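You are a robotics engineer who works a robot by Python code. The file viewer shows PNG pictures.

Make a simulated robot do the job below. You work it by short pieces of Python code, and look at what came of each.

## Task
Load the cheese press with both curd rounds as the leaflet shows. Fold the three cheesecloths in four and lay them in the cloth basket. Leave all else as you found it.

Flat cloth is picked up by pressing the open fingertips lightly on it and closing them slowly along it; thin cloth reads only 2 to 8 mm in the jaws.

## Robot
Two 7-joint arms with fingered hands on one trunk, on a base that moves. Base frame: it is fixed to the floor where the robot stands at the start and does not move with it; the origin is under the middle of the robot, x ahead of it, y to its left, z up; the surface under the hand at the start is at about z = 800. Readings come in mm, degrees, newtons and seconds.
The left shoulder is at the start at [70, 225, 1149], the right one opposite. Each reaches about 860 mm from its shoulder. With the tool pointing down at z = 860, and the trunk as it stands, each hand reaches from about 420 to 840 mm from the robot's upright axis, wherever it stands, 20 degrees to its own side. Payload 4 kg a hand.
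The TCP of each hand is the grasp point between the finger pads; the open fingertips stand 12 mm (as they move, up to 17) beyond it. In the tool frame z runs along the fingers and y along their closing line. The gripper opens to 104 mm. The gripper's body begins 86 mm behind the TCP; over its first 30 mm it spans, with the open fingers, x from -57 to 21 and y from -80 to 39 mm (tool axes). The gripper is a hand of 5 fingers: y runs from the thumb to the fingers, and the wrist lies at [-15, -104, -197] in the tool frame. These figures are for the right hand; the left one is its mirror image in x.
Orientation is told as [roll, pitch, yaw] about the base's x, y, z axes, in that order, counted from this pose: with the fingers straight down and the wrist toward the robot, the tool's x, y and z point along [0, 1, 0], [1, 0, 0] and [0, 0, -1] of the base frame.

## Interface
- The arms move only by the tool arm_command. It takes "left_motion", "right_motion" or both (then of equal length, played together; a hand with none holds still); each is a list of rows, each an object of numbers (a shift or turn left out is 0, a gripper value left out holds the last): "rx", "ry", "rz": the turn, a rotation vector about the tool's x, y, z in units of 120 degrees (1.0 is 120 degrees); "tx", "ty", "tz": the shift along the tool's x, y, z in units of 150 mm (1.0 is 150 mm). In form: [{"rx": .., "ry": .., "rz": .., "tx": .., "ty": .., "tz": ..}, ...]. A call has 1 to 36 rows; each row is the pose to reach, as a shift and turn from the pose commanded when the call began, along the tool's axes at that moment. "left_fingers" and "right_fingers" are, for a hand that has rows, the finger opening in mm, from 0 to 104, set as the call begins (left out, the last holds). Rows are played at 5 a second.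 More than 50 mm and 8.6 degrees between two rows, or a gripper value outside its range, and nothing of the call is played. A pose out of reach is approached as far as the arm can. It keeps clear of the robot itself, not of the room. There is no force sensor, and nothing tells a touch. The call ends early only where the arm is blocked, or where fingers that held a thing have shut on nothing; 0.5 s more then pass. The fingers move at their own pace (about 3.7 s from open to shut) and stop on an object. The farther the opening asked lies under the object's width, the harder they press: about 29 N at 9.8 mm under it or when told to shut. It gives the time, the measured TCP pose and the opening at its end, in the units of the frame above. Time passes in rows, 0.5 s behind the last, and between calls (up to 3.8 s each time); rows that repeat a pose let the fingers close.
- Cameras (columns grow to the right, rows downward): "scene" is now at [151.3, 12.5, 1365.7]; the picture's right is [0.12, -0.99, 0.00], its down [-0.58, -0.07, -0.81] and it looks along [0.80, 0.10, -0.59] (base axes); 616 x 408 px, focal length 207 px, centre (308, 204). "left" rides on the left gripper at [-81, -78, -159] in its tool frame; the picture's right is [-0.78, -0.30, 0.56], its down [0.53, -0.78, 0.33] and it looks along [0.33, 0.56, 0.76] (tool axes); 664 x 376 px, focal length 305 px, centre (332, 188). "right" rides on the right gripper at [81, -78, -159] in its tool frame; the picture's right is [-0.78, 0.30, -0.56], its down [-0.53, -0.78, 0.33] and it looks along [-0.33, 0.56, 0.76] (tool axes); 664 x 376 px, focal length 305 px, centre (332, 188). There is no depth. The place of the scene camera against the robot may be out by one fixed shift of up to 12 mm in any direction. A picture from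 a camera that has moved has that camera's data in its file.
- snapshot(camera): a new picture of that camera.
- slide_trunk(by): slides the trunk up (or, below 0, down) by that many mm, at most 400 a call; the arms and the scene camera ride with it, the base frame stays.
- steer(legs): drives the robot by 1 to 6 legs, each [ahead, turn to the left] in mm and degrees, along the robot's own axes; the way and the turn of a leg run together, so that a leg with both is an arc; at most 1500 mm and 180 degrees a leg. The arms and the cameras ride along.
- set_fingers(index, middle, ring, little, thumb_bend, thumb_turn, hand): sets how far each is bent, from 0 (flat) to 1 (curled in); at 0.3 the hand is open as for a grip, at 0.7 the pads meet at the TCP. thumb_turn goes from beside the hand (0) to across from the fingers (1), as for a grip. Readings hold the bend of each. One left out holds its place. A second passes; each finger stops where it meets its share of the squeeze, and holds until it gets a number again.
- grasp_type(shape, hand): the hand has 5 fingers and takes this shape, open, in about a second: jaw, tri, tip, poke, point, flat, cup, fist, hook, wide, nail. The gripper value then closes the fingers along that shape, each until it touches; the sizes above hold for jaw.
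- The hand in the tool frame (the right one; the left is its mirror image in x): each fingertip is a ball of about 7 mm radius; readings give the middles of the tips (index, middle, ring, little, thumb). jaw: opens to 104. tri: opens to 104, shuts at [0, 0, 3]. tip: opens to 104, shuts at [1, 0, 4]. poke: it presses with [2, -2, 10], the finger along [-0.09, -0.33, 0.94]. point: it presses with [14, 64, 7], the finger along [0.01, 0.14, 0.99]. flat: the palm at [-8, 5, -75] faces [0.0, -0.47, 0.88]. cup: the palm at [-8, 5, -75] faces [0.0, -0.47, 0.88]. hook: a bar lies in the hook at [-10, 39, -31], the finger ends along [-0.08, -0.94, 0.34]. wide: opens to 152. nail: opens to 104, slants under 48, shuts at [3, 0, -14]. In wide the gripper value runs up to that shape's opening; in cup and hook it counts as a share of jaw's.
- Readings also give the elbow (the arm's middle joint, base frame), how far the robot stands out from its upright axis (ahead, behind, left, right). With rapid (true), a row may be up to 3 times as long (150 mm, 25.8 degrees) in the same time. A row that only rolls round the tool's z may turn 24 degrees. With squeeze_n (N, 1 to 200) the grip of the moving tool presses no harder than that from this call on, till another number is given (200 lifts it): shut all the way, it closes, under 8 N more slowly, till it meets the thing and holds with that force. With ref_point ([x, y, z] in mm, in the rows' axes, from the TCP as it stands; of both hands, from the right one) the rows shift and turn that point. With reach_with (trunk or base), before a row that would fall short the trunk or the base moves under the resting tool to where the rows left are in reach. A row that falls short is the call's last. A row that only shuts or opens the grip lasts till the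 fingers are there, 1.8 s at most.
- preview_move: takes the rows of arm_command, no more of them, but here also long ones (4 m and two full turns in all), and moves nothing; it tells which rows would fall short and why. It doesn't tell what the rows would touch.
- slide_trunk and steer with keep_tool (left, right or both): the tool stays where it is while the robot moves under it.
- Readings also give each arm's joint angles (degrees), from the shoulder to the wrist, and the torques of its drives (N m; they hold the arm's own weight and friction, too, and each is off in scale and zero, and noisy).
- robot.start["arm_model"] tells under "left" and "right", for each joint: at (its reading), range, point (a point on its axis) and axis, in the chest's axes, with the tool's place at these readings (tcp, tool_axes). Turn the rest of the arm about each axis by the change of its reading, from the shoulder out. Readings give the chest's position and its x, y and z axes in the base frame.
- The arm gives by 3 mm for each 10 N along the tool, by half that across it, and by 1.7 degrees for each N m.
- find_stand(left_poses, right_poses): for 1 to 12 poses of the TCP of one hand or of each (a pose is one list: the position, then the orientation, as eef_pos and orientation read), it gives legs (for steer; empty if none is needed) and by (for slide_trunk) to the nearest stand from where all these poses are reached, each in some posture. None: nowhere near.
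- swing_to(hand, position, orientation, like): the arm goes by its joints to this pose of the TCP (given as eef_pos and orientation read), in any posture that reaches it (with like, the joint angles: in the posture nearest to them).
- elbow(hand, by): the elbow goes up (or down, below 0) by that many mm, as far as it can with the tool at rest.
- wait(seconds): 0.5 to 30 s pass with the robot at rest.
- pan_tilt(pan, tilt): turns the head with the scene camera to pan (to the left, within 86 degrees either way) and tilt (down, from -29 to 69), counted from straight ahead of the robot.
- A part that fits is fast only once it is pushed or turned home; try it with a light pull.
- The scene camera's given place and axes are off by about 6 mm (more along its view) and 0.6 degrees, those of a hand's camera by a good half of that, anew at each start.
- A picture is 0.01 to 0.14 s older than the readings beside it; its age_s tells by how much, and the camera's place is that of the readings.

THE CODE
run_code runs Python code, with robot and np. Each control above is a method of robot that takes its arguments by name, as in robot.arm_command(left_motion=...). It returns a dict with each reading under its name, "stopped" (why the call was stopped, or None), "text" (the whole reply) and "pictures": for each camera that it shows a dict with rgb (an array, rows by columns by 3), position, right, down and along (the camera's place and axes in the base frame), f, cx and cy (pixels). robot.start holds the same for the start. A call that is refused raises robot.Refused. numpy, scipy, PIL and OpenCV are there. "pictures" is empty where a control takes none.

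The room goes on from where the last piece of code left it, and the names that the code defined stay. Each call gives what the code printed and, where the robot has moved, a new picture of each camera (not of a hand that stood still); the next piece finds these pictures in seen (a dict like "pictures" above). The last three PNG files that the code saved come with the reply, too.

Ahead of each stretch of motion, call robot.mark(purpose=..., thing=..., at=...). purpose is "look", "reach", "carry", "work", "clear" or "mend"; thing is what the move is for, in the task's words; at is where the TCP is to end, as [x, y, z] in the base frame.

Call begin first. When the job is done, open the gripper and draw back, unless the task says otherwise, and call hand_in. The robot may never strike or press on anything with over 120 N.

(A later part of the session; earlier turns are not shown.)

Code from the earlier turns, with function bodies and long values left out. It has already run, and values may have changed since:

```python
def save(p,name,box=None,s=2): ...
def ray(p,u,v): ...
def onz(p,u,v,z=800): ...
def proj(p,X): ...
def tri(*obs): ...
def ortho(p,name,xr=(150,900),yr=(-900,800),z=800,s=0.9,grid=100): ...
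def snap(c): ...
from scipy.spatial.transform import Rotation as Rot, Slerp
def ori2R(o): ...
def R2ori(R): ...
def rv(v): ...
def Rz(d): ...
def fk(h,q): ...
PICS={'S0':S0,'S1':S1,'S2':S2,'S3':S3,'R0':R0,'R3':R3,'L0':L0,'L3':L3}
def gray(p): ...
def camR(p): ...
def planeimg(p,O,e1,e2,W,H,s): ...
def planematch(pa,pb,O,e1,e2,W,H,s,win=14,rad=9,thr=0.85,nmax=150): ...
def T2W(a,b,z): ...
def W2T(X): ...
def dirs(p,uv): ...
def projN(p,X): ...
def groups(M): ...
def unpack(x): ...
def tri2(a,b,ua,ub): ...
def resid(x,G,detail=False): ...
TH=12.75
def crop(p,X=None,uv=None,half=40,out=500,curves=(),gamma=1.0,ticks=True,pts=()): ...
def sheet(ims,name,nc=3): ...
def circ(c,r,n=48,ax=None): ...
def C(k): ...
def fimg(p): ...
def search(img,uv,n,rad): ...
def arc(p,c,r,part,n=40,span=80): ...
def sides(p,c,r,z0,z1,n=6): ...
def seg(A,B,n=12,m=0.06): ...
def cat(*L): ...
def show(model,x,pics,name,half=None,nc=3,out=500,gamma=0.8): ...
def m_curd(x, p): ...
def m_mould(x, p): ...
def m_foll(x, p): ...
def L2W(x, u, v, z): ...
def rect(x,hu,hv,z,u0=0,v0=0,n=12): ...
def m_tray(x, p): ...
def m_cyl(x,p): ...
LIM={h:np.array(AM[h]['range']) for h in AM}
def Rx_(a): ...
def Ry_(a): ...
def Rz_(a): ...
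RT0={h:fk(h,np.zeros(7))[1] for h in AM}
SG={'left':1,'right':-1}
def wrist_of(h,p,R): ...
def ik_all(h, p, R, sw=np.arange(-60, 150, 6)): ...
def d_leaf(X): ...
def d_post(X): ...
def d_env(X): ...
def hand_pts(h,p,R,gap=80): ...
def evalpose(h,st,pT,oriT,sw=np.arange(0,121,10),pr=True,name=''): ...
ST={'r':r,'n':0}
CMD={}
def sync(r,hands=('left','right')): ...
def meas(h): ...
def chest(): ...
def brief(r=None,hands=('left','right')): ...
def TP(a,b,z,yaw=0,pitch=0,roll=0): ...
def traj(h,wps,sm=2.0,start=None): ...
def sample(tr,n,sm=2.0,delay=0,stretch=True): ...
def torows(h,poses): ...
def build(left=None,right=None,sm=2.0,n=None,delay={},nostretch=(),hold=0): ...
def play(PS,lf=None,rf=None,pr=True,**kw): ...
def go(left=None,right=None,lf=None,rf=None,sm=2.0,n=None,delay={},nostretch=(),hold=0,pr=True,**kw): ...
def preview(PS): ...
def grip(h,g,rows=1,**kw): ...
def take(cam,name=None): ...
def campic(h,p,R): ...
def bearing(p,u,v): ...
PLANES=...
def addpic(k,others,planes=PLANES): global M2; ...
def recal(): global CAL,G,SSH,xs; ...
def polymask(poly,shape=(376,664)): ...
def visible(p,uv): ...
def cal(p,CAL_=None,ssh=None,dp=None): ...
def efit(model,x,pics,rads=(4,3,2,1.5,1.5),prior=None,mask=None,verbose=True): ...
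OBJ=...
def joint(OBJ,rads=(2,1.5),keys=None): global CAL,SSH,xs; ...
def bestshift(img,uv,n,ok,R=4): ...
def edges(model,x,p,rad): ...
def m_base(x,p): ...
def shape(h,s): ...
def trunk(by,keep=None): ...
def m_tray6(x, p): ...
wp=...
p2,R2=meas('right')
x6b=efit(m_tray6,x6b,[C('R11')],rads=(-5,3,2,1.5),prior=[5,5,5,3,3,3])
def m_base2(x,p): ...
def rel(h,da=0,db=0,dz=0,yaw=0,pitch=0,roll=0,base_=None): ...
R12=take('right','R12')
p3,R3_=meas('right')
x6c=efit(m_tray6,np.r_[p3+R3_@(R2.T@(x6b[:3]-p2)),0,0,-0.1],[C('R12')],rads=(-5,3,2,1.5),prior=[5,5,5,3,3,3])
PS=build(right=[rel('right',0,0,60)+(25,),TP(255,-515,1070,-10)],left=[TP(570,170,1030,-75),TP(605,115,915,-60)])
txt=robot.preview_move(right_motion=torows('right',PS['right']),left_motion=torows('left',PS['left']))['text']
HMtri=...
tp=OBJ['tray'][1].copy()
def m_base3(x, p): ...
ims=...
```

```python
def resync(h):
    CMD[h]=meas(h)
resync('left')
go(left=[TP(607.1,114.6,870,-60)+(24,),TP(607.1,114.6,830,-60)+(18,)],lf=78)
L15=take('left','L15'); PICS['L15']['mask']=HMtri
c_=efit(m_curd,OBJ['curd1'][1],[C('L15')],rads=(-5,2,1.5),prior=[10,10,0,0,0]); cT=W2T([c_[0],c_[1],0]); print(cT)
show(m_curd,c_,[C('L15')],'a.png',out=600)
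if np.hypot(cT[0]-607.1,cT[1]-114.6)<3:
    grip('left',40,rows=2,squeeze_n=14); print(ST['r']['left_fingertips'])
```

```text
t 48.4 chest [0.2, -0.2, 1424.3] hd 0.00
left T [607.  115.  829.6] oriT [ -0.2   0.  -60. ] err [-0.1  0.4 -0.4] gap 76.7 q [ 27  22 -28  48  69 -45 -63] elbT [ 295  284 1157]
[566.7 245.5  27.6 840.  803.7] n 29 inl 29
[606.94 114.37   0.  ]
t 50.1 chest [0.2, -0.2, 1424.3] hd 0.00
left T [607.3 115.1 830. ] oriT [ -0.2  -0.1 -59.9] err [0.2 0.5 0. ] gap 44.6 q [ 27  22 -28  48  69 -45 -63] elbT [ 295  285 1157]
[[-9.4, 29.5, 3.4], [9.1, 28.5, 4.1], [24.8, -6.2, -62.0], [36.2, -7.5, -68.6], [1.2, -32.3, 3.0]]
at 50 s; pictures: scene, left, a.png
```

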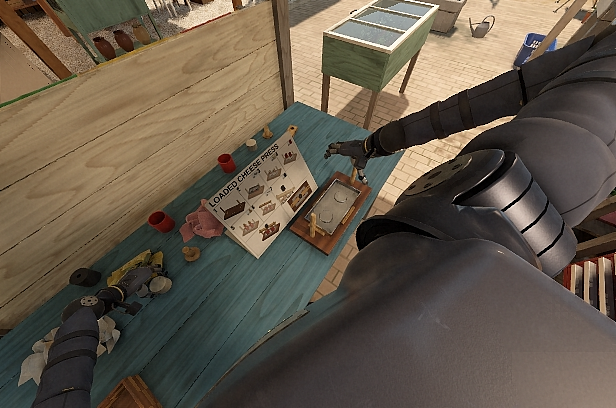

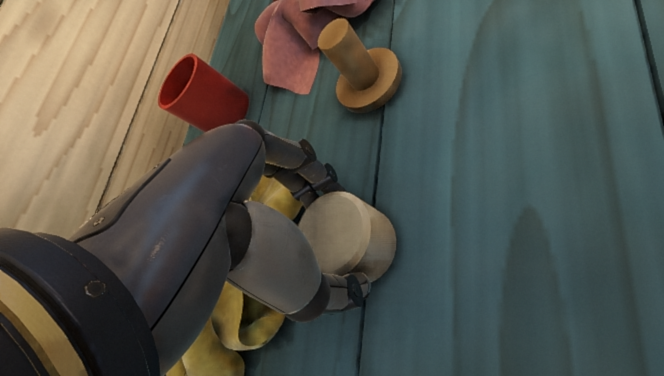

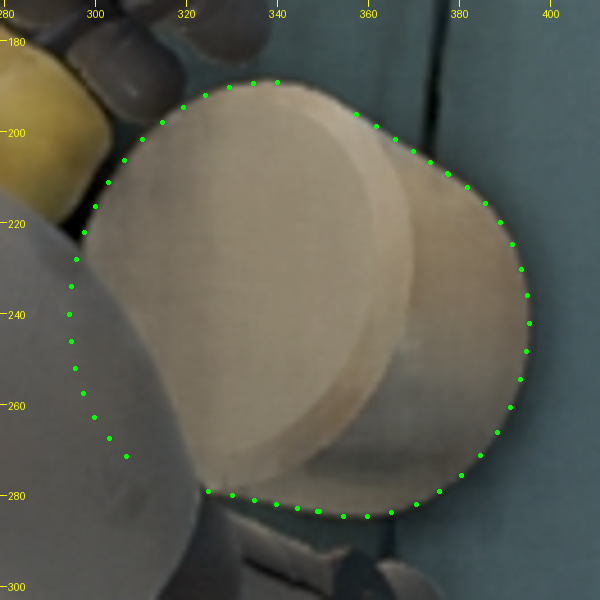

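```python
def fkq(h,q):
    s=SG[h]; a=np.radians(q)
    R1=Ry_(-a[0]); R2=R1@Rx_(s*a[1]); R3=R2@Rz_(s*a[2]); R4=R3@Ry_(-a[3]); R5=R4@Rz_(s*a[4]); R6=R5@Ry_(-a[5]); R7=R6@Rz_(s*a[6])
    S=np.array([70,225*s,0.]); E=S+R3@[20,0,-330.]; W=E+R4@[-20,0,-310.]; R=R7@RT0[h]; p=W-R@np.array([15*s,-104.4,-197.3])
    ax=np.array([[0,-1,0],s*R1[:,0],s*R2[:,2],-R3[:,1],s*R4[:,2],-R5[:,1],s*R6[:,2]]); pt=np.array([S,S,S,E,W,W,W])
    return p,R,S,E,W,ax,pt
def swivel(h,q):
    p,R,S,E,W,_,_=fkq(h,q); n=(W-S)/np.linalg.norm(W-S); u=np.array([0,0,-1.])+n*n[2]; u/=np.linalg.norm(u); v=np.cross(n,u)*SG[h]
    return np.degrees(np.arctan2((E-S)@v,(E-S)@u))
def simq(h,q,poses,cp,cR,Wt=np.ones(7),sub=3):
    q=np.array(q,float); out=[]
    p0,R0=fkq(h,q)[:2]
    for p,R in poses:
        pc,Rc=cR.T@(p-cp),cR.T@R
        for it in range(sub*3):
            f=min(1,(it+1)/(sub*2)); pt_=p0+(pc-p0)*f; Rt=rv(Rot.from_matrix(Rc@R0.T).as_rotvec()*f)@R0
            pp,RR,S,E,W,ax,pt=fkq(h,q)
            J=np.vstack([np.cross(ax,pp-pt).T/300,ax.T]); e=np.r_[(pt_-pp)/300,Rot.from_matrix(Rt@RR.T).as_rotvec()]
            Wi=np.diag(1/Wt); q=q+np.degrees(Wi@J.T@np.linalg.solve(J@Wi@J.T+1e-5*np.eye(6),e))
        p0,R0=pc,Rc; out.append(q.copy())
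    return out
I3=np.eye(3)
tests=[('left',[37.7,34.2,-27.4,121.6,31.2,-102.9,39.4],1429,[TP(490,270,1190,-112,-12)],[24,62,-10,89,114,-104,-82]),
('right',[80,27,-87,124,46,-89,82],1429,[TP(462,10,1090),TP(471,23,890)],[50,-2,-105,71,14,-63,91]),
('right',[50,-2,-105,71,14,-63,91],1429,[TP(471,23,813)],[36,-8,-93,50,-1,-50,83]),
('right',[43,1,-88,80,7,-71,76],1304,[TP(477,103,813)],[42,-13,-89,65,6,-71,78]),
('right',[44,-11,-87,73,8,-77,76],1424,wp,[17,77,-72,93,-13,-7,89]),
('right',[9,68,-64,83,-19,-4,89],1424,[TP(270,-508,903),TP(255,-515,1070,-10)],[26,104,-70,122,27,-18,67]),
('left',[24,62,-10,89,114,-104,-82],1424,[TP(570,170,1030,-75),TP(605,115,915,-60)],[24,31,-28,71,63,-54,-45]),
('left',[24,31,-28,71,63,-54,-45],1424,[TP(607,115,830,-60)],[27,22,-28,48,69,-45,-63])]
for h,q0,zc,w,q1 in tests:
    cp=np.array([0,0,zc]); p,R=fkq(h,q0)[:2]; tr=traj(h,w,start=(p+cp,R)); ps=sample(tr,int(tr[0][-1]+3))
    qs=simq(h,q0,ps,cp,I3)
    print(h,'sw0 %d'%swivel(h,q0),'real %d'%swivel(h,q1),'pinv %d'%swivel(h,qs[-1]),np.round(qs[-1]),q1,'elbow z',int(fkq(h,q0)[3][2]),int(fkq(h,q1)[3][2]))
```

```text
left sw0 42 real 60 pinv 52 [  23.   56.   -3.   89.  108. -109.  -80.] [24, 62, -10, 89, 114, -104, -82] elbow z -209 -136
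right sw0 83 real 73 pinv 78 [  52.   -3. -108.   71.   16.  -62.   93.] [50, -2, -105, 71, 14, -63, 91] elbow z -51 -215
right sw0 73 real 55 pinv 73 [  43.   -9. -108.   50.    9.  -50.   93.] [36, -8, -93, 50, -1, -50, 83] elbow z -215 -262
right sw0 55 real 51 pinv 51 [ 42. -13. -89.  65.   6. -70.  77.] [42, -13, -89, 65, 6, -71, 78] elbow z -241 -235
right sw0 51 real 126 pinv 127 [ 18.  77. -74.  93. -14.  -7.  90.] [17, 77, -72, 93, -13, -7, 89] elbow z -229 -86
right sw0 122 real 127 pinv 126 [ 26. 104. -70. 122.  27. -19.  67.] [26, 104, -70, 122, 27, -18, 67] elbow z -137 58
left sw0 60 real 47 pinv 47 [ 24.  31. -29.  71.  63. -53. -45.] [24, 31, -28, 71, 63, -54, -45] elbow z -136 -255
left sw0 47 real 42 pinv 43 [ 27.  23. -28.  49.  69. -45. -63.] [27, 22, -28, 48, 69, -45, -63] elbow z -255 -267
at 50 s; pictures: none, as the robot has not moved
```

```python
RT=Rz(TH)
def clear(h,q,cp,cR,gap=70,held=0):
    p,R,S,E,W,_,_=fkq(h,q); f=lambda X:RT.T@(cp+cR@X)
    S,E,W,pT=f(S),f(E),f(W),f(p); Rt=RT.T@cR@R; t=np.linspace(0,1,16)[:,None]
    ca=np.minimum((d_env(S+(E-S)*t)-56).min(0),(d_env(E+(W-E)*t)-46).min(0))
    HP,hr=hand_pts(h,pT,Rt,gap)
    if held: HP=np.vstack([HP,pT+Rt@[0,0,held-30]]); hr=np.r_[hr,38]
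    ch=(d_env(HP)-hr[:,None]).min(0)
    mg=np.minimum(q-LIM[h][:,0],LIM[h][:,1]-q)
    return ca,ch,mg,np.linalg.norm(W-S)
def report(h,qs,cp,cR,name='',gap=70,held=0,cps=None):
    Z=[clear(h,q,cp if cps is None else cps[i],cR,gap,held) for i,q in enumerate(qs)]
    ca=np.array([z[0] for z in Z]).min(0); ch=np.array([z[1] for z in Z]).min(0); mg=np.array([z[2] for z in Z]).min(0); Ls=[z[3] for z in Z]
    sw=[swivel(h,q) for q in qs]
    print('%-12s arm leaf %d post %d | hand leaf %d post %d wall %d | marg %d J%d | L %d-%d | sw %d..%d end %d'%(name,ca[0],ca[1],ch[0],ch[1],ch[2],mg.min(),mg.argmin()+1,min(Ls),max(Ls),min(sw),max(sw),sw[-1]),np.round(qs[-1]).astype(int))
class V:
    def __init__(s,h='left'):
        s.h=h; s.q=np.array(ST['r'][h+'_joint angles'],float); s.cp,s.cR=chest()
    def pose(s): p,R=fkq(s.h,s.q)[:2]; return s.cp+s.cR@p,s.cR@R
    def go(s,wps,name='',**k):
        tr=traj(s.h,wps,start=s.pose()); ps=sample(tr,int(np.ceil(tr[0][-1]+2))); qs=simq(s.h,s.q,ps,s.cp,s.cR,sub=2)
        report(s.h,qs,s.cp,s.cR,name+' (%d)'%len(ps),**k); s.q=qs[-1]; return s
    def stand(s,a,b,hd): s.cp=T2W(a,b,s.cp[2]); s.cR=Rz(TH+hd); return s
    def trunk(s,z,name='trunk',keep=False,**k):
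        cps=[np.r_[s.cp[:2],zz] for zz in np.linspace(s.cp[2],z,6)]
        if keep:
            p,R=s.pose(); qs=simq(s.h,s.q,[(p-(c-s.cp),R) for c in cps],s.cp,s.cR,sub=2)
        else: qs=[s.q]*6
        report(s.h,qs,None,s.cR,name,cps=cps,**k); s.cp=cps[-1]; s.q=qs[-1]; return s
    def swiv(s,w):
        p,R=fkq(s.h,s.q)[:2]; c=ik_all(s.h,p,R,[w]); q=min(c,key=lambda o:abs(o[1]-s.q).sum())[1]
        print('   elbow by %d'%(fkq(s.h,q)[3][2]-fkq(s.h,s.q)[3][2]),np.round(q)); s.q=q; return s
def RP(x,y,z,yaw=0,pitch=0,roll=0):
    cp,cR=chest(); return (np.r_[cp[:2],0]+cR@[x,y,z],cR@ori2R([roll,pitch,yaw]))
for bX,psi in ((-200,-15),(-200,180)):
    print('----',bX,psi)
    v=V(); v.go([TP(600,120,900,-60),RP(450,230,1080,(psi+90-47)/2 if psi<100 else -70),RP(300,205,1120,psi+90 if psi<100 else -90)],'lift',held=12)
    v.stand(65,bX,-90)
    v.go([TP(270,-451,1040,psi),TP(270,-451,870,psi)],'pedL',held=12)
    v.go([TP(270,-455,1040,psi),TP(450,-500,1130,-30 if psi<100 else -110),TP(650,-550,1130,-30),TP(835,-595,1000,-30)],'to curd2')
    v.trunk(1330).go([TP(839,-598,830,-30)],'curd2')
    v.go([TP(839,-598,906,-30)],'up').trunk(1424)
    v.go([TP(650,-570,1140,-30),TP(450,-560,1140,-30 if psi<100 else -110),TP(270,-571,1040,psi),TP(270,-571,870,psi)],'pedR',held=12)
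    v.go([TP(270,-571,1040,psi),TP(450,-500,1130,-20 if psi<100 else -110),TP(650,-440,1130,-10),TP(833,-420,1000,-10),TP(833,-420,855,-10)],'mould2')
```

```text
---- -200 -15
lift (20)    arm leaf 326 post 460 | hand leaf 242 post 431 wall 277 | marg -25 J6 | L 246-591 | sw 4..47 end 4 [   0    5  -34  142  -52 -140   68]
pedL (8)     arm leaf 152 post 49 | hand leaf 89 post 31 wall 618 | marg -22 J6 | L 246-400 | sw -9..3 end -9 [-24  10 -31 110 -39 -95 108]
to curd2 (21) arm leaf 64 post 57 | hand leaf 55 post 31 wall 47 | marg -7 J6 | L 201-576 | sw -8..42 end 42 [  4  48  28  59  24 -56  23]
trunk        arm leaf -2 post 209 | hand leaf 152 post 420 wall 47 | marg 57 J4 | L 576-576 | sw 42..42 end 42 [  4  48  28  59  24 -56  23]
curd2 (4)    arm leaf -7 post 198 | hand leaf 153 post 418 wall 43 | marg 38 J4 | L 581-614 | sw 39..41 end 39 [ 13  45  23  40  23 -41  19]
up (4)       arm leaf -6 post 199 | hand leaf 157 post 418 wall 43 | marg 41 J4 | L 581-609 | sw 39..41 end 41 [  6  48  27  57  24 -55  23]
trunk        arm leaf 0 post 210 | hand leaf 157 post 424 wall 43 | marg 55 J4 | L 581-581 | sw 41..41 end 41 [  6  48  27  57  24 -55  23]
pedR (21)    arm leaf 57 post 38 | hand leaf 56 post 55 wall 53 | marg -12 J6 | L 256-570 | sw 10..42 end 10 [ -4  10 -32  96 -29 -99 105]
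mould2 (24)  arm leaf 21 post 43 | hand leaf 55 post 65 wall 58 | marg -13 J6 | L 219-589 | sw 10..49 end 47 [-13  35  40  53  13 -40  40]
---- -200 180
lift (12)    arm leaf 326 post 577 | hand leaf 222 post 447 wall 277 | marg 8 J4 | L 280-591 | sw 44..71 end 71 [  1  64 -14 135  88 -72 -45]
pedL (8)     arm leaf 69 post 113 | hand leaf 93 post 43 wall 535 | marg 8 J4 | L 278-415 | sw 72..78 end 73 [-15  47 -30 106  71 -52 -75]
to curd2 (31) arm leaf 73 post 119 | hand leaf 55 post 49 wall 47 | marg 6 J4 | L 267-576 | sw 64..92 end 68 [ -3  59  11  59  38 -49  38]
trunk        arm leaf 47 post 245 | hand leaf 152 post 420 wall 47 | marg 57 J4 | L 576-576 | sw 68..68 end 68 [ -3  59  11  59  38 -49  38]
curd2 (4)    arm leaf 16 post 220 | hand leaf 153 post 418 wall 43 | marg 38 J4 | L 581-614 | sw 62..67 end 62 [ 10  52   3  40  36 -38  30]
up (4)       arm leaf 19 post 224 | hand leaf 157 post 418 wall 43 | marg 41 J4 | L 581-609 | sw 63..67 end 67 [ -1  59  10  57  38 -49  37]
trunk        arm leaf 48 post 244 | hand leaf 157 post 424 wall 43 | marg 55 J4 | L 581-581 | sw 67..67 end 67 [ -1  59  10  57  38 -49  37]
pedR (31)    arm leaf 65 post 98 | hand leaf 56 post 34 wall 53 | marg 12 J4 | L 301-570 | sw 64..92 end 64 [  9  42 -38  89  78 -59 -78]
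mould2 (37)  arm leaf 67 post 104 | hand leaf 55 post 34 wall 58 | marg 1 J7 | L 259-589 | sw 65..179 end 179 [  47   71 -137   53   13  -14  170]
at 50 s; pictures: none, as the robot has not moved
```

```python
def runplan(aX,bX,psi,zt=1440,yf=-45,sw=None):
    print('----',aX,bX,psi,yf)
    v=V(); v.go([TP(600,120,900,-60),RP(330,215,1110,psi+90)],'lift',held=12)
    v.stand(aX,bX,-90).trunk(zt)
    if sw: v.swiv(sw)
    v.go([TP(270,-451,1040,psi),TP(270,-451,870,psi)],'pedL',held=12)
    v.go([TP(275,-470,1030,psi),TP(470,-530,1115,-115),TP(640,-560,1115,yf-20),TP(835,-595,960,yf)],'to curd2')
    v.trunk(zt-70).go([TP(839,-598,830,yf)],'curd2')
    v.go([TP(839,-598,890,yf)],'up').trunk(zt)
    v.go([TP(640,-575,1125,yf-20),TP(470,-570,1125,-115),TP(280,-571,1030,psi),TP(270,-571,870,psi)],'pedR',held=12)
    v.go([TP(275,-560,1030,psi),TP(470,-490,1115,-115),TP(640,-450,1115,yf-20),TP(833,-420,980,yf),TP(833,-420,855,yf)],'mould2')
    v.go([TP(830,-420,980,yf),TP(640,-450,1150,yf-20),TP(470,-500,1150,-115),TP(280,-565,1040,psi),TP(270,-571,890,psi)],'pedR',held=40)
    v.go([TP(275,-560,1030,psi),TP(470,-400,1115,-115),TP(640,-220,1115,-50),TP(811,-38,980,0),TP(811,-38,855,0)],'mould1')
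    v.go([TP(805,-40,980,0),TP(640,-220,1150,-50),TP(470,-380,1150,-115),TP(280,-451,1050,psi),TP(270,-451,890,psi)],'pedL',held=40)
    v.go([TP(275,-451,1030,psi),TP(440,-280,1110,-115),TP(560,-60,1100,-50),TP(613,-22,950,-20),TP(613,-22,850,-20)],'foll1')
    v.go([TP(613,-22,950,-20),TP(560,-60,1130,-50),TP(440,-280,1130,-115),TP(280,-451,1060,psi),TP(270,-451,930,psi)],'pedL',held=40)
    return v
runplan(70,-200,-180);runplan(70,-200,-170,sw=85);runplan(70,-240,-170,sw=80);
```

```text
---- 70 -200 -180 -45
lift (11)    arm leaf 326 post 577 | hand leaf 225 post 451 wall 277 | marg 15 J4 | L 313-591 | sw 44..69 end 69 [  6  62 -18 129  89 -74 -49]
trunk        arm leaf 149 post 304 | hand leaf 204 post 149 wall 521 | marg 15 J4 | L 313-313 | sw 69..69 end 69 [  6  62 -18 129  89 -74 -49]
pedL (9)     arm leaf 74 post 113 | hand leaf 93 post 43 wall 522 | marg 11 J4 | L 294-428 | sw 70..78 end 72 [-13  46 -32 103  71 -51 -76]
to curd2 (27) arm leaf 78 post 120 | hand leaf 40 post 49 wall 45 | marg 10 J1 | L 306-604 | sw 68..96 end 68 [  2  56   5  46  55 -36   8]
trunk        arm leaf 71 post 269 | hand leaf 142 post 418 wall 45 | marg 44 J4 | L 604-604 | sw 68..68 end 68 [  2  56   5  46  55 -36   8]
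curd2 (4)    arm leaf 48 post 248 | hand leaf 144 post 417 wall 41 | marg 15 J4 | L 608-638 | sw 53..67 end 53 [ 23  49   3  17  63 -27 -20]
up (4)       arm leaf 49 post 249 | hand leaf 147 post 418 wall 41 | marg 22 J4 | L 608-634 | sw 58..68 end 68 [  5  56   4  44  56 -36   6]
trunk        arm leaf 72 post 269 | hand leaf 146 post 421 wall 41 | marg 41 J4 | L 608-608 | sw 68..68 end 68 [  5  56   4  44  56 -36   6]
pedR (27)    arm leaf 104 post 98 | hand leaf 41 post 34 wall 51 | marg -53 J1 | L 337-598 | sw 70..124 end 121 [-120  133   60   86  134  -20  -96]
mould2 (29)  arm leaf 109 post 105 | hand leaf 40 post 34 wall 47 | marg -51 J1 | L 298-616 | sw -174..178 end -171 [  27   67 -127   39   98   24   59]
pedR (29)    arm leaf 81 post 108 | hand leaf 38 post 34 wall 48 | marg 10 J4 | L 289-608 | sw -174..178 end 67 [ 11  43 -42  90  79 -57 -76]
mould1 (32)  arm leaf 84 post 116 | hand leaf 40 post 35 wall 87 | marg -46 J3 | L 269-617 | sw 67..178 end 164 [ 123  131 -193   39   81   13   59]
pedL (32)    arm leaf 110 post 123 | hand leaf 38 post 49 wall 88 | marg -47 J1 | L 245-608 | sw 136..175 end 136 [-114  127   41  107   42   -1   -7]
foll1 (28)   arm leaf 116 post 130 | hand leaf 28 post 62 wall 273 | marg -45 J1 | L 237-541 | sw 133..157 end 133 [ 109  170 -151   72   31    9   42]
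pedL (29)    arm leaf 132 post 147 | hand leaf 29 post 49 wall 273 | marg -37 J1 | L 223-533 | sw 133..158 end 137 [-104  125   33  115   14   -3   23]
---- 70 -200 -170 -45
lift (11)    arm leaf 326 post 577 | hand leaf 225 post 452 wall 277 | marg 12 J4 | L 297-591 | sw 44..71 end 71 [  0  64 -14 132  84 -68 -40]
trunk        arm leaf 158 post 311 | hand leaf 205 post 144 wall 520 | marg 12 J4 | L 297-297 | sw 71..71 end 71 [  0  64 -14 132  84 -68 -40]
   elbow by 60 [ 14.  75. -33. 132.  89. -56. -39.]
pedL (9)     arm leaf 76 post 102 | hand leaf 93 post 28 wall 521 | marg 8 J4 | L 281-420 | sw 86..96 end 91 [ -3  56 -52 105  70 -31 -59]
to curd2 (25) arm leaf 81 post 109 | hand leaf 40 post 36 wall 45 | marg 11 J4 | L 297-604 | sw 91..135 end 134 [ 43  74 -94  46 105 -11  20]
trunk        arm leaf 141 post 311 | hand leaf 142 post 418 wall 45 | marg 44 J4 | L 604-604 | sw 134..134 end 134 [ 43  74 -94  46 105 -11  20]
curd2 (4)    arm leaf 69 post 267 | hand leaf 144 post 417 wall 41 | marg 15 J4 | L 608-638 | sw 117..134 end 117 [ 30  57 -66  17 128 -18 -22]
up (4)       arm leaf 85 post 278 | hand leaf 147 post 418 wall 41 | marg 22 J4 | L 608-634 | sw 122..133 end 133 [ 42  73 -91  44 109 -12  14]
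trunk        arm leaf 141 post 309 | hand leaf 146 post 421 wall 41 | marg 41 J4 | L 608-608 | sw 133..133 end 133 [ 42  73 -91  44 109 -12  14]
pedR (26)    arm leaf 87 post 110 | hand leaf 41 post 32 wall 50 | marg 20 J4 | L 336-598 | sw 96..134 end 97 [ 34  52 -83  89  95 -28 -66]
mould2 (28)  arm leaf 91 post 116 | hand leaf 40 post 32 wall 47 | marg -87 J3 | L 298-616 | sw 97..147 end 147 [ 173  113 -235   39   45   11   74]
pedR (28)    arm leaf 100 post 120 | hand leaf 38 post 32 wall 48 | marg -82 J3 | L 289-608 | sw 102..146 end 104 [ 44  55 -96  93  98 -23 -63]
mould1 (30)  arm leaf 105 post 127 | hand leaf 40 post 33 wall 87 | marg -11 J3 | L 267-617 | sw 103..147 end 121 [ 125  144 -154   39  134   -7  -34]
pedL (31)    arm leaf 98 post 112 | hand leaf 38 post 41 wall 88 | marg -14 J2 | L 241-609 | sw 114..149 end 121 [  44   62 -111  109   52  -10  -21]
foll1 (27)   arm leaf 104 post 120 | hand leaf 28 post 50 wall 273 | marg -19 J3 | L 234-541 | sw 115..175 end 153 [ 105  159 -167   72   75   19   12]
pedL (27)    arm leaf 114 post 138 | hand leaf 29 post 49 wall 273 | marg -18 J3 | L 219-533 | sw 108..176 end 108 [ 23  68 -82 117  63 -23 -37]
---- 70 -240 -170 -45
lift (11)    arm leaf 326 post 577 | hand leaf 225 post 452 wall 277 | marg 12 J4 | L 297-591 | sw 44..71 end 71 [  0  64 -14 132  84 -68 -40]
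trunk        arm leaf 158 post 297 | hand leaf 205 post 120 wall 520 | marg 12 J4 | L 297-297 | sw 71..71 end 71 [  0  64 -14 132  84 -68 -40]
   elbow by 37 [  7.  71. -24. 132.  87. -60. -39.]
pedL (10)    arm leaf 77 post 102 | hand leaf 93 post 28 wall 521 | marg 4 J4 | L 260-405 | sw 81..101 end 94 [-15  56 -45 109  65 -31 -59]
to curd2 (25) arm leaf 82 post 109 | hand leaf 40 post 36 wall 45 | marg -14 J3 | L 274-589 | sw 94..169 end 169 [  80   71 -162   54   86    8   66]
trunk        arm leaf 151 post 313 | hand leaf 142 post 418 wall 45 | marg -14 J3 | L 589-589 | sw 169..169 end 169 [  80   71 -162   54   86    8   66]
curd2 (4)    arm leaf 97 post 290 | hand leaf 144 post 417 wall 41 | marg -14 J3 | L 594-624 | sw -178..173 end -165 [  55   58 -162   33   87   18   89]
up (4)       arm leaf 107 post 296 | hand leaf 147 post 418 wall 41 | marg -17 J3 | L 593-619 | sw -176..176 end 173 [  80   69 -165   52   83   10   73]
trunk        arm leaf 151 post 312 | hand leaf 146 post 421 wall 41 | marg -17 J3 | L 593-593 | sw 173..173 end 173 [  80   69 -165   52   83   10   73]
pedR (26)    arm leaf 104 post 110 | hand leaf 41 post 32 wall 50 | marg -81 J3 | L 311-583 | sw -179..179 end 177 [  81   19 -176   95  100   35  -23]
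mould2 (28)  arm leaf 110 post 116 | hand leaf 40 post 32 wall 47 | marg -100 J3 | L 280-613 | sw -179..177 end 156 [ 166  111 -236   41   61   15   62]
pedR (28)    arm leaf 114 post 120 | hand leaf 38 post 32 wall 48 | marg -104 J3 | L 270-605 | sw -174..171 end -174 [  85   13 -182  100  104   42  -22]
mould1 (30)  arm leaf 88 post 127 | hand leaf 40 post 33 wall 87 | marg -122 J3 | L 259-634 | sw -174..-119 end -134 [ 142  128 -266   24  113   31   84]
pedL (31)    arm leaf 101 post 112 | hand leaf 38 post 41 wall 88 | marg -124 J3 | L 229-626 | sw -161..-115 end -161 [  77   14 -184  113  119   53  -47]
foll1 (27)   arm leaf 109 post 120 | hand leaf 28 post 50 wall 273 | marg -93 J3 | L 232-564 | sw -161..-104 end -139 [ 120  130 -233   64  116   57   28]
pedL (27)    arm leaf 114 post 138 | hand leaf 29 post 49 wall 273 | marg -94 J3 | L 214-556 | sw -150..-100 end -150 [  82    5 -192  121  121   63  -43]
at 50 s; pictures: none, as the robot has not moved
```

```python
def runfront(bL,aF=160,aP=-170,swL=None,swR=None,zt=1424):
    print('---- lane',bL)
    v=V('left'); v.go([TP(600,120,900,-60),RP(470,200,1140,-20)],'L lift',held=12)
    w=V('right'); w.go([RP(470,-200,1140,10)],'R ready')
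    if swL: v.swiv(swL)
    if swR: w.swiv(swR)
    rdL=lambda a:TP(a+470,bL+200,1150,-15); rdR=lambda a:TP(a+470,bL-200,1150,15)
    def place(o,b,z,psi,held,rd,nm):
        o.go([TP(272,b,1050,psi),TP(270,b,z,psi)],nm,held=held); o.go([TP(272,b,1050,psi),rd(aP)],nm+' up')
    def pick(o,a,b,z,psi,held,rd,nm):
        o.go([TP(a-30,b,1080,psi),TP(a,b,960,psi),TP(a,b,z,psi)],nm); o.go([TP(a,b,960,psi),TP(a-30,b,1110,psi),rd(aF)],nm+' up',held=held)
    for o in(v,w): o.stand(aF,bL,0).trunk(zt)
    pick(w,839,-598,830,0,12,rdR,'R curd2')
    for o in(v,w): o.stand(aP,bL,0)
    place(v,-451,870,-15,12,rdL,'L pedL'); place(w,-571,870,10,12,rdR,'R pedR')
    for o in(v,w): o.stand(aF,bL,0)
    pick(v,811,-38,855,10,40,rdL,'L mould1'); pick(w,833,-420,855,20,40,rdR,'R mould2')
    for o in(v,w): o.stand(aP,bL,0)
    place(v,-451,890,-15,40,rdL,'L pedL'); place(w,-571,890,10,40,rdR,'R pedR')
    for o in(v,w): o.stand(aF,bL,0)
    pick(v,613,-22,850,0,40,rdL,'L foll1'); pick(w,833,-718,850,0,40,rdR,'R foll2')
    for o in(v,w): o.stand(aP,bL,0)
    place(v,-451,930,-15,40,rdL,'L pedL'); place(w,-571,930,10,40,rdR,'R pedR')
    for o in(v,w): o.stand(aF,bL,0)
    pick(w,706,-681,815,15,12,rdR,'R bar')
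    w.stand(aP,bL,0); place(w,-512,960,0,12,rdR,'R barplace')
runfront(-430,zt=1380)
runfront(-430,zt=1380,swR=90)
```

```text
up (13) arm leaf 65 post 199 | hand leaf 103 post 336 wall 59 | marg 13 J4 | L 305-610 | sw 61..71 end 71 [ 50  59 -50 130  50 -80  47]
L pedL (12)  arm leaf 277 post 80 | hand leaf 89 post 31 wall 587 | marg 15 J4 | L 316-462 | sw 24..41 end 24 [ 14  11 -55  95  -7 -66  45]
L pedL up (12) arm leaf 283 post 87 | hand leaf 95 post 31 wall 588 | marg 12 J6 | L 303-454 | sw 24..35 end 35 [  25   32  -15  130   36 -103   22]
R pedR (9)   arm leaf 281 post 89 | hand leaf 92 post 36 wall 592 | marg 12 J4 | L 299-416 | sw 66..70 end 66 [ 25  42 -69 106   4 -58  65]
R pedR up (9) arm leaf 287 post 95 | hand leaf 98 post 36 wall 588 | marg 12 J4 | L 299-407 | sw 66..71 end 71 [ 50  59 -50 130  50 -79  47]
L mould1 (13) arm leaf 53 post 261 | hand leaf 84 post 367 wall 87 | marg 13 J6 | L 312-600 | sw 32..36 end 32 [ 32  23 -14  48  23 -42   7]
L mould1 up (14) arm leaf 57 post 263 | hand leaf 73 post 358 wall 87 | marg 12 J6 | L 305-593 | sw 32..35 end 34 [  25   32  -15  130   36 -103   22]
R mould2 (14) arm leaf 35 post 226 | hand leaf 95 post 342 wall 53 | marg 15 J4 | L 312-633 | sw 56..70 end 56 [ 53  -6 -68  25  37 -31  21]
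R mould2 up (15) arm leaf 39 post 226 | hand leaf 84 post 336 wall 53 | marg 13 J4 | L 305-628 | sw 56..70 end 70 [ 49  59 -50 130  50 -80  46]
L pedL (12)  arm leaf 288 post 92 | hand leaf 100 post 32 wall 590 | marg 12 J6 | L 303-449 | sw 24..34 end 24 [ 15  11 -55  98  -6 -69  44]
L pedL up (12) arm leaf 293 post 100 | hand leaf 105 post 33 wall 588 | marg 12 J6 | L 303-442 | sw 24..34 end 34 [  25   32  -15  130   36 -103   22]
R pedR (9)   arm leaf 291 post 100 | hand leaf 102 post 36 wall 591 | marg 12 J4 | L 299-401 | sw 66..70 end 66 [ 26  43 -69 110   6 -60  64]
R pedR up (9) arm leaf 297 post 107 | hand leaf 107 post 36 wall 588 | marg 12 J4 | L 299-393 | sw 66..70 end 70 [ 49  59 -50 130  50 -80  47]
L foll1 (13) arm leaf 106 post 258 | hand leaf 22 post 321 wall 261 | marg 12 J4 | L 300-476 | sw 35..45 end 42 [ -9  29   7  91  34 -48  -7]
L foll1 up (13) arm leaf 107 post 261 | hand leaf 22 post 322 wall 258 | marg 12 J4 | L 298-468 | sw 37..44 end 37 [  26   34  -16  130   37 -102   24]
R foll2 (13) arm leaf 146 post 206 | hand leaf 107 post 342 wall 65 | marg 15 J4 | L 314-604 | sw 66..70 end 66 [ 45  27 -58  46  39 -33  25]
R foll2 up (13) arm leaf 150 post 210 | hand leaf 84 post 336 wall 65 | marg 13 J4 | L 305-598 | sw 66..70 end 70 [ 49  59 -50 130  50 -80  47]
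L pedL (11)  arm leaf 308 post 120 | hand leaf 120 post 37 wall 590 | marg 13 J4 | L 303-424 | sw 26..36 end 26 [ 17  12 -55 104  -4 -76  43]
L pedL up (11) arm leaf 314 post 127 | hand leaf 126 post 42 wall 588 | marg 13 J4 | L 303-418 | sw 26..37 end 37 [  26   34  -16  130   37 -102   24]
R pedR (8)   arm leaf 312 post 127 | hand leaf 122 post 40 wall 591 | marg 12 J4 | L 299-373 | sw 66..70 end 66 [ 28  45 -67 116  10 -66  63]
R pedR up (8) arm leaf 317 post 135 | hand leaf 128 post 45 wall 588 | marg 12 J4 | L 299-365 | sw 66..70 end 70 [ 49  59 -50 130  50 -80  47]
R bar (11)   arm leaf 110 post 192 | hand leaf 44 post 283 wall 182 | marg 14 J4 | L 311-532 | sw 71..76 end 75 [ 29  40 -61  75  31 -31  31]
R bar up (11) arm leaf 110 post 198 | hand leaf 43 post 284 wall 182 | marg 13 J4 | L 305-524 | sw 71..75 end 71 [ 50  59 -50 130  50 -79  47]
R barplace (8) arm leaf 330 post 163 | hand leaf 139 post 103 wall 591 | marg 12 J4 | L 299-369 | sw 58..70 end 58 [ 35  34 -73 117   7 -84  75]
R barplace up (8) arm leaf 336 post 169 | hand leaf 145 post 106 wall 588 | marg 12 J4 | L 299-362 | sw 58..71 end 71 [ 50  59 -51 130  50 -79  47]
---- lane -430
L lift (10)  arm leaf 326 post 572 | hand leaf 214 post 479 wall 277 | marg 16 J4 | L 320-592 | sw 42..48 end 42 [ 19  37 -19 127  37 -89  19]
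R ready (9)  arm leaf 317 post 262 | hand leaf 109 post 105 wall 484 | marg 12 J4 | L 298-339 | sw 72..125 end 72 [ 44  58 -55 129  39 -76  53]
   elbow by 80 [ 73.  63. -89. 129.  41. -66.  66.]
trunk        arm leaf 149 post 292 | hand leaf 42 post 332 wall 256 | marg 16 J4 | L 320-320 | sw 42..42 end 42 [ 19  37 -19 127  37 -89  19]
trunk        arm leaf 199 post 313 | hand leaf 69 post 316 wall 261 | marg 15 J4 | L 312-312 | sw 90..90 end 90 [ 73  63 -89 129  41 -66  66]
R curd2 (12) arm leaf 75 post 232 | hand leaf 73 post 327 wall 59 | marg 17 J4 | L 323-617 | sw 87..89 end 89 [ 56  15 -92  39  40 -29  56]
R curd2 up (13) arm leaf 82 post 236 | hand leaf 103 post 336 wall 59 | marg 13 J4 | L 305-610 | sw 86..89 end 88 [ 80  65 -85 130  53 -67  57]
L pedL (12)  arm leaf 277 post 80 | hand leaf 89 post 31 wall 587 | marg 15 J4 | L 316-462 | sw 24..41 end 24 [ 14  11 -55  95  -7 -66  45]
L pedL up (12) arm leaf 283 post 87 | hand leaf 95 post 31 wall 588 | marg 12 J6 | L 303-454 | sw 24..35 end 35 [  25   32  -15  130   36 -103   22]
R pedR (9)   arm leaf 281 post 89 | hand leaf 92 post 36 wall 592 | marg 12 J4 | L 299-416 | sw 87..88 end 88 [  48   43 -100  106    5  -56   87]
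R pedR up (9) arm leaf 287 post 95 | hand leaf 98 post 36 wall 588 | marg 12 J4 | L 299-407 | sw 87..88 end 88 [ 80  65 -86 130  53 -67  57]
L mould1 (13) arm leaf 53 post 261 | hand leaf 84 post 367 wall 87 | marg 13 J6 | L 312-600 | sw 32..36 end 32 [ 32  23 -14  48  23 -42   7]
L mould1 up (14) arm leaf 57 post 263 | hand leaf 73 post 358 wall 87 | marg 12 J6 | L 305-593 | sw 32..35 end 34 [  25   32  -15  130   36 -103   22]
R mould2 (14) arm leaf 48 post 243 | hand leaf 95 post 342 wall 53 | marg 15 J4 | L 312-633 | sw 81..88 end 81 [ 58  -5 -92  25  55 -27  29]
R mould2 up (15) arm leaf 56 post 246 | hand leaf 84 post 336 wall 53 | marg 13 J4 | L 305-628 | sw 82..88 end 88 [ 80  65 -86 130  53 -67  57]
L pedL (12)  arm leaf 288 post 92 | hand leaf 100 post 32 wall 590 | marg 12 J6 | L 303-449 | sw 24..34 end 24 [ 15  11 -55  98  -6 -69  44]
L pedL up (12) arm leaf 293 post 100 | hand leaf 105 post 33 wall 588 | marg 12 J6 | L 303-442 | sw 24..34 end 34 [  25   32  -15  130   36 -103   22]
R pedR (9)   arm leaf 291 post 100 | hand leaf 102 post 36 wall 591 | marg 12 J4 | L 299-401 | sw 87..89 end 89 [  50   45 -100  110    7  -58   86]
R pedR up (9) arm leaf 297 post 107 | hand leaf 107 post 36 wall 588 | marg 12 J4 | L 299-393 | sw 87..89 end 88 [ 80  65 -86 130  53 -67  57]
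L foll1 (13) arm leaf 106 post 258 | hand leaf 22 post 321 wall 261 | marg 12 J4 | L 300-476 | sw 35..45 end 42 [ -9  29   7  91  34 -48  -7]
L foll1 up (13) arm leaf 107 post 261 | hand leaf 22 post 322 wall 258 | marg 12 J4 | L 298-468 | sw 37..44 end 37 [  26   34  -16  130   37 -102   24]
R foll2 (13) arm leaf 159 post 250 | hand leaf 107 post 342 wall 65 | marg 15 J4 | L 314-604 | sw 88..96 end 96 [ 57  30 -92  46  52 -25  43]
R foll2 up (13) arm leaf 164 post 255 | hand leaf 84 post 336 wall 65 | marg 13 J4 | L 305-598 | sw 88..96 end 88 [ 81  65 -87 130  53 -66  57]
L pedL (11)  arm leaf 308 post 120 | hand leaf 120 post 37 wall 590 | marg 13 J4 | L 303-424 | sw 26..36 end 26 [ 17  12 -55 104  -4 -76  43]
L pedL up (11) arm leaf 314 post 127 | hand leaf 126 post 42 wall 588 | marg 13 J4 | L 303-418 | sw 26..37 end 37 [  26   34  -16  130   37 -102   24]
R pedR (8)   arm leaf 312 post 127 | hand leaf 122 post 40 wall 591 | marg 12 J4 | L 299-373 | sw 88..89 end 89 [ 55  47 -99 116  12 -62  84]
R pedR up (8) arm leaf 317 post 135 | hand leaf 128 post 45 wall 588 | marg 12 J4 | L 299-365 | sw 88..89 end 88 [ 81  65 -87 130  53 -66  57]
R bar (11)   arm leaf 110 post 237 | hand leaf 44 post 283 wall 182 | marg 14 J4 | L 311-532 | sw 89..99 end 99 [ 48  43 -93  75  23 -24  60]
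R bar up (11) arm leaf 110 post 242 | hand leaf 43 post 284 wall 182 | marg 13 J4 | L 305-524 | sw 89..99 end 89 [ 82  65 -88 130  53 -66  58]
R barplace (8) arm leaf 330 post 171 | hand leaf 139 post 103 wall 591 | marg 12 J4 | L 299-369 | sw 82..89 end 83 [  59   35 -101  117   16  -79   96]
R barplace up (8) arm leaf 336 post 178 | hand leaf 145 post 106 wall 588 | marg 12 J4 | L 299-362 | sw 82..89 end 89 [ 82  65 -88 130  54 -66  58]
at 50 s; pictures: none, as the robot has not moved
```

```python
robot.mark(purpose="carry", thing="first curd round", at=T2W(270,-451,870).tolist())
PS=build(left=[TP(605,116,870,-60)+(20,),RP(480,200,1195,-15)],right=[RP(480,-200,1195,10)])
txt=robot.preview_move(right_motion=torows('right',PS['right']),left_motion=torows('left',PS['left']))['text']; print(txt[:200])
if 'every row' in txt:
    play(PS,rf=104); print(ST['r']['left_fingertips'])
    L16=take('left','L16'); crop(L16,uv=(340,235),half=80,out=700).save('a.png')
```

```text
every row is in reach
left fingertips at the last pose, as now bent (base frame): [[506.0, 185.0, 1191.0], [511.0, 202.0, 1191.0], [480.0, 227.0, 1258.0], [483.0, 238.0, 1263.0], [449.0, 209.0, 1192.0
t 53.0 chest [0.2, -0.0, 1424.0] hd 0.00
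left T [ 512.4   90.6 1194.6] oriT [ -0.3  -0.2 -27.7] err [-0.2  1.9 -0.3] gap 44.8 q [ 28  36 -19 128  39 -99  26] elbT [ 299  358 1195]
right T [ 423.7 -301.5 1195.7] oriT [-0.1  0.  -3.1] err [-0.7 -0.1  0.8] gap 98.3 q [ 50  56 -50 129  47 -84  51] elbT [ 115 -529 1307]
[[-9.4, 29.5, 3.4], [9.1, 28.5, 4.1], [24.9, -5.6, -65.4], [36.6, -5.2, -71.1], [0.3, -33.5, 2.2]]
at 53 s; pictures: scene, right, left, a.png
```

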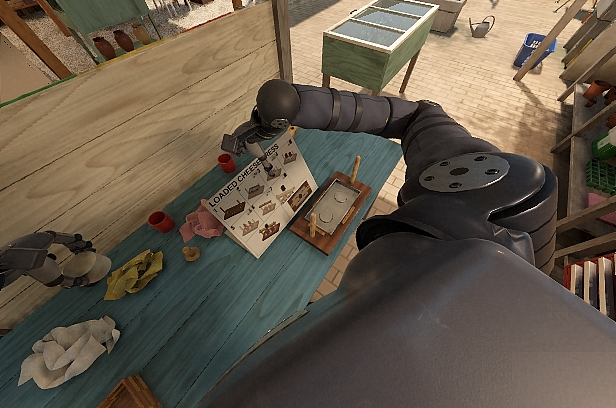

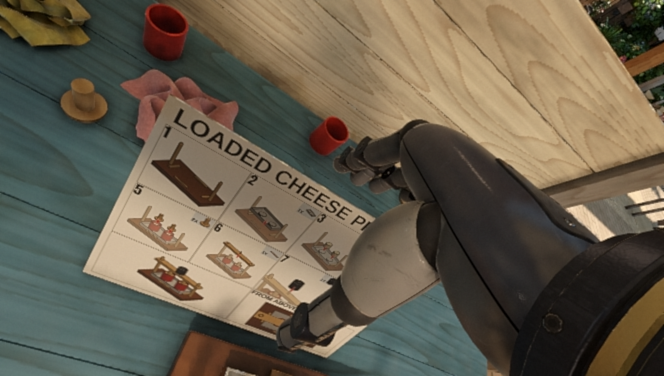

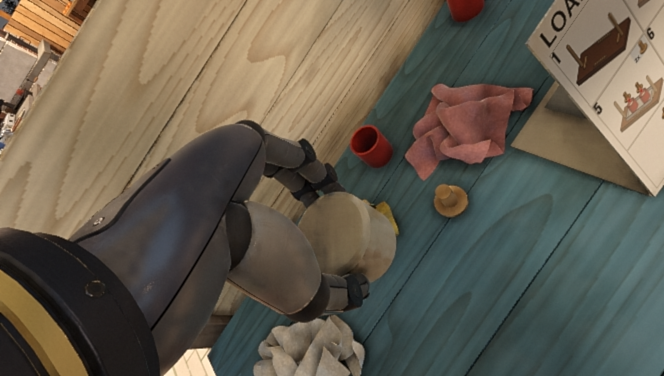

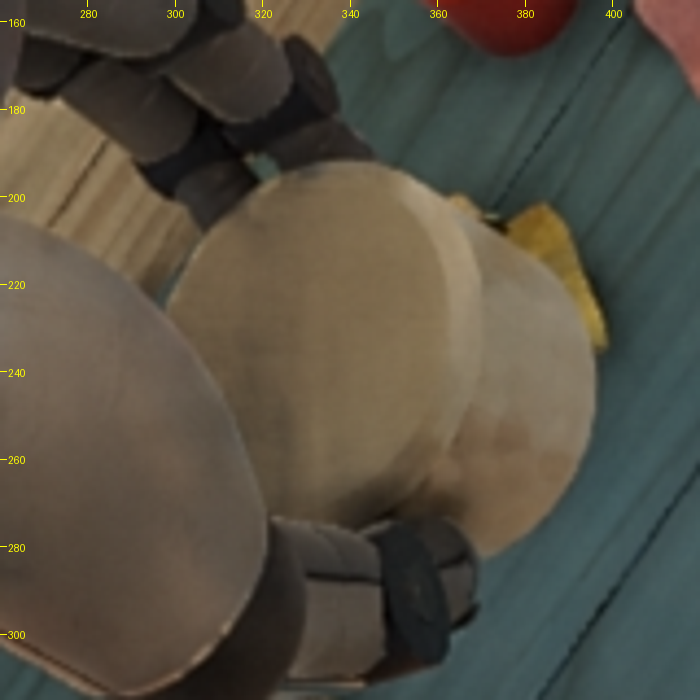

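```python
robot.mark(purpose="reach", thing="second curd round", at=T2W(839,-598,830).tolist())
shape('right','tri')
def steer(legs,keep=None):
    r_=robot.steer(legs=legs,keep_tool=keep) if keep else robot.steer(legs=legs)
    sync(r_); ST['stand']=ST.get('stand',0)+1; brief(r_); cp,cR=chest()
    print('axis T',np.round(W2T(cp),1),'hdT %.2f'%(np.degrees(np.arctan2(cR[1,0],cR[0,0]))-TH),r_['robot x, y, heading']); return r_
def head(pan,tilt):
    ST['r']=robot.pan_tilt(pan=pan,tilt=tilt)
steer([[0,-77.25],[255,0],[248,90]])
head(0,52)
```

```text
t 63.5 chest [242.5, -379.1, 1424.0] hd 11.66
left T [ 636.8 -231.1 1194.2] oriT [ -0.2  -0.2 -15.8] err [0. 0. 0.] gap 45.1 q [ 28  36 -19 128  39 -99  26] elbT [ 374  -13 1195]
right T [ 628.3 -633.4 1196.2] oriT [-0.1 -0.2  9.1] err [0. 0. 0.] gap 96.1 q [ 50  56 -50 129  47 -83  50] elbT [ 369 -919 1308]
axis T [ 152.9 -423.3 1424. ] hdT -1.09 [245.0, -378.9, 11.8]
at 65 s; pictures: scene, right, left
```

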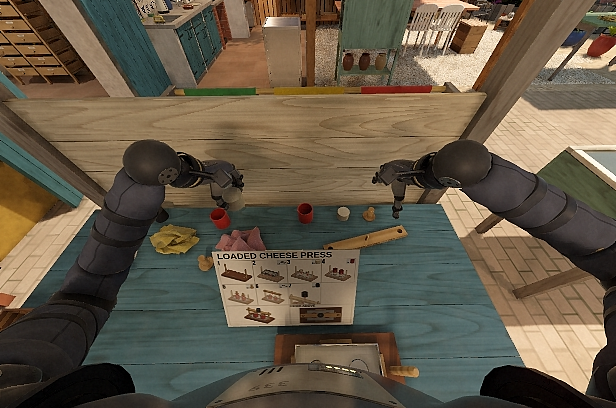

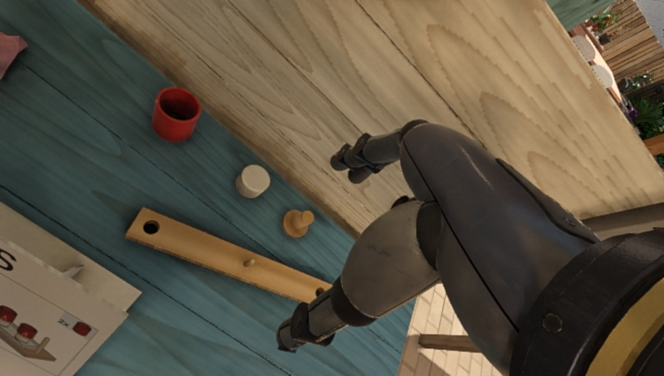

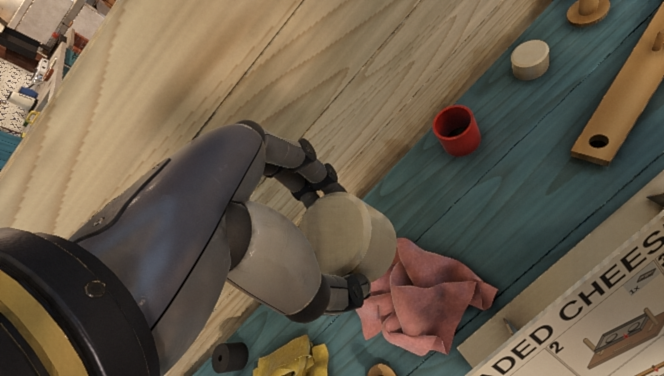

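```python
S17=take('scene','S17'); R17=take('right','R17'); L17=take('left','L17')
PICS['L17']['mask']=np.maximum(HMtri,polymask([(290,190),(370,188),(402,230),(395,275),(365,300),(290,300)]))
def fitpos(model,x,pics,rads=(-5,2,1.5),verbose=False):
    y=efit(model,x,pics,rads=rads,prior=[30,30]+[0]*(len(x)-2),verbose=verbose); return y
def Txy(x): return np.round(W2T([x[0],x[1],0])[:2],1)
print('mould1',Txy(fitpos(m_mould,OBJ['mould1'][1],[C('S17')])),Txy(OBJ['mould1'][1]))
print('foll1',Txy(fitpos(m_foll,OBJ['foll1'][1],[C('S17')])),Txy(OBJ['foll1'][1]))
m=planematch(C('S17'),C('R3'),*PLANES['leaf'],rad=9)
O,e1,e2=PLANES['leaf'][:3]; n=np.cross(e1,e2)
d=[]
for ua,ub,X in m:
    o,dd=ray(C('R3'),*ub); d.append(W2T(X-(o+dd*((O-o)@n)/(dd@n))))
print('leaflet shift',np.median(d,0),len(d))
def at(x,a,b): x=np.array(x,float).copy(); x[:2]=T2W(a,b,0)[:2]; return x
ims=[]
pc=[C('R17'),C('L17'),C('S17')]
for nm,model,x in (('curd2',m_curd,at(OBJ['curd1'][1],838,-597)),('mould2',m_mould,at(OBJ['mould1'][1],831,-419)),('foll2',m_foll,at(OBJ['foll1'][1],832,-717))):
    print(nm,[Txy(fitpos(model,x,[p])) for p in pc]); y=fitpos(model,x,pc); print(Txy(y)); OBJ[nm]=[model,y,['R17','L17','S17']]
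    ims+=show(model,y,pc[:2],None,out=380)
ims.append(crop(C('L17'),uv=(230,350),half=26,out=380,gamma=0.5))
sheet(ims,'a.png',4)
sheet([crop(C('R17'),uv=(160,228),half=40,out=500),crop(C('R17'),uv=(248,262),half=40,out=500),crop(C('R17'),uv=(315,290),half=40,out=500),crop(C('L17'),uv=(600,140),half=40,out=500),crop(C('L17'),uv=(640,50),half=40,out=500),crop(C('S17'),uv=(367,238),half=50,out=500)],'b.png')
```

```text
mould1 [811.2 -38.8] [811.2 -38.3]
foll1 [612.1 -22.4] [613.  -21.6]
leaflet shift [-0.32  1.98 -0.53] 111
curd2 [array([ 838.4, -596. ]), array([ 838.1, -595.7]), array([ 837.9, -596.2])]
[ 838.2 -595.8]
mould2 [array([ 833.3, -419.8]), array([ 832.8, -419.9]), array([ 833.1, -420.6])]
[ 833.1 -419.9]
foll2 [array([ 832.8, -717.3]), array([ 832.1, -716.4]), array([ 831.8, -716.9])]
[ 832.5 -717.1]
at 67 s; pictures: a.png, b.png
```

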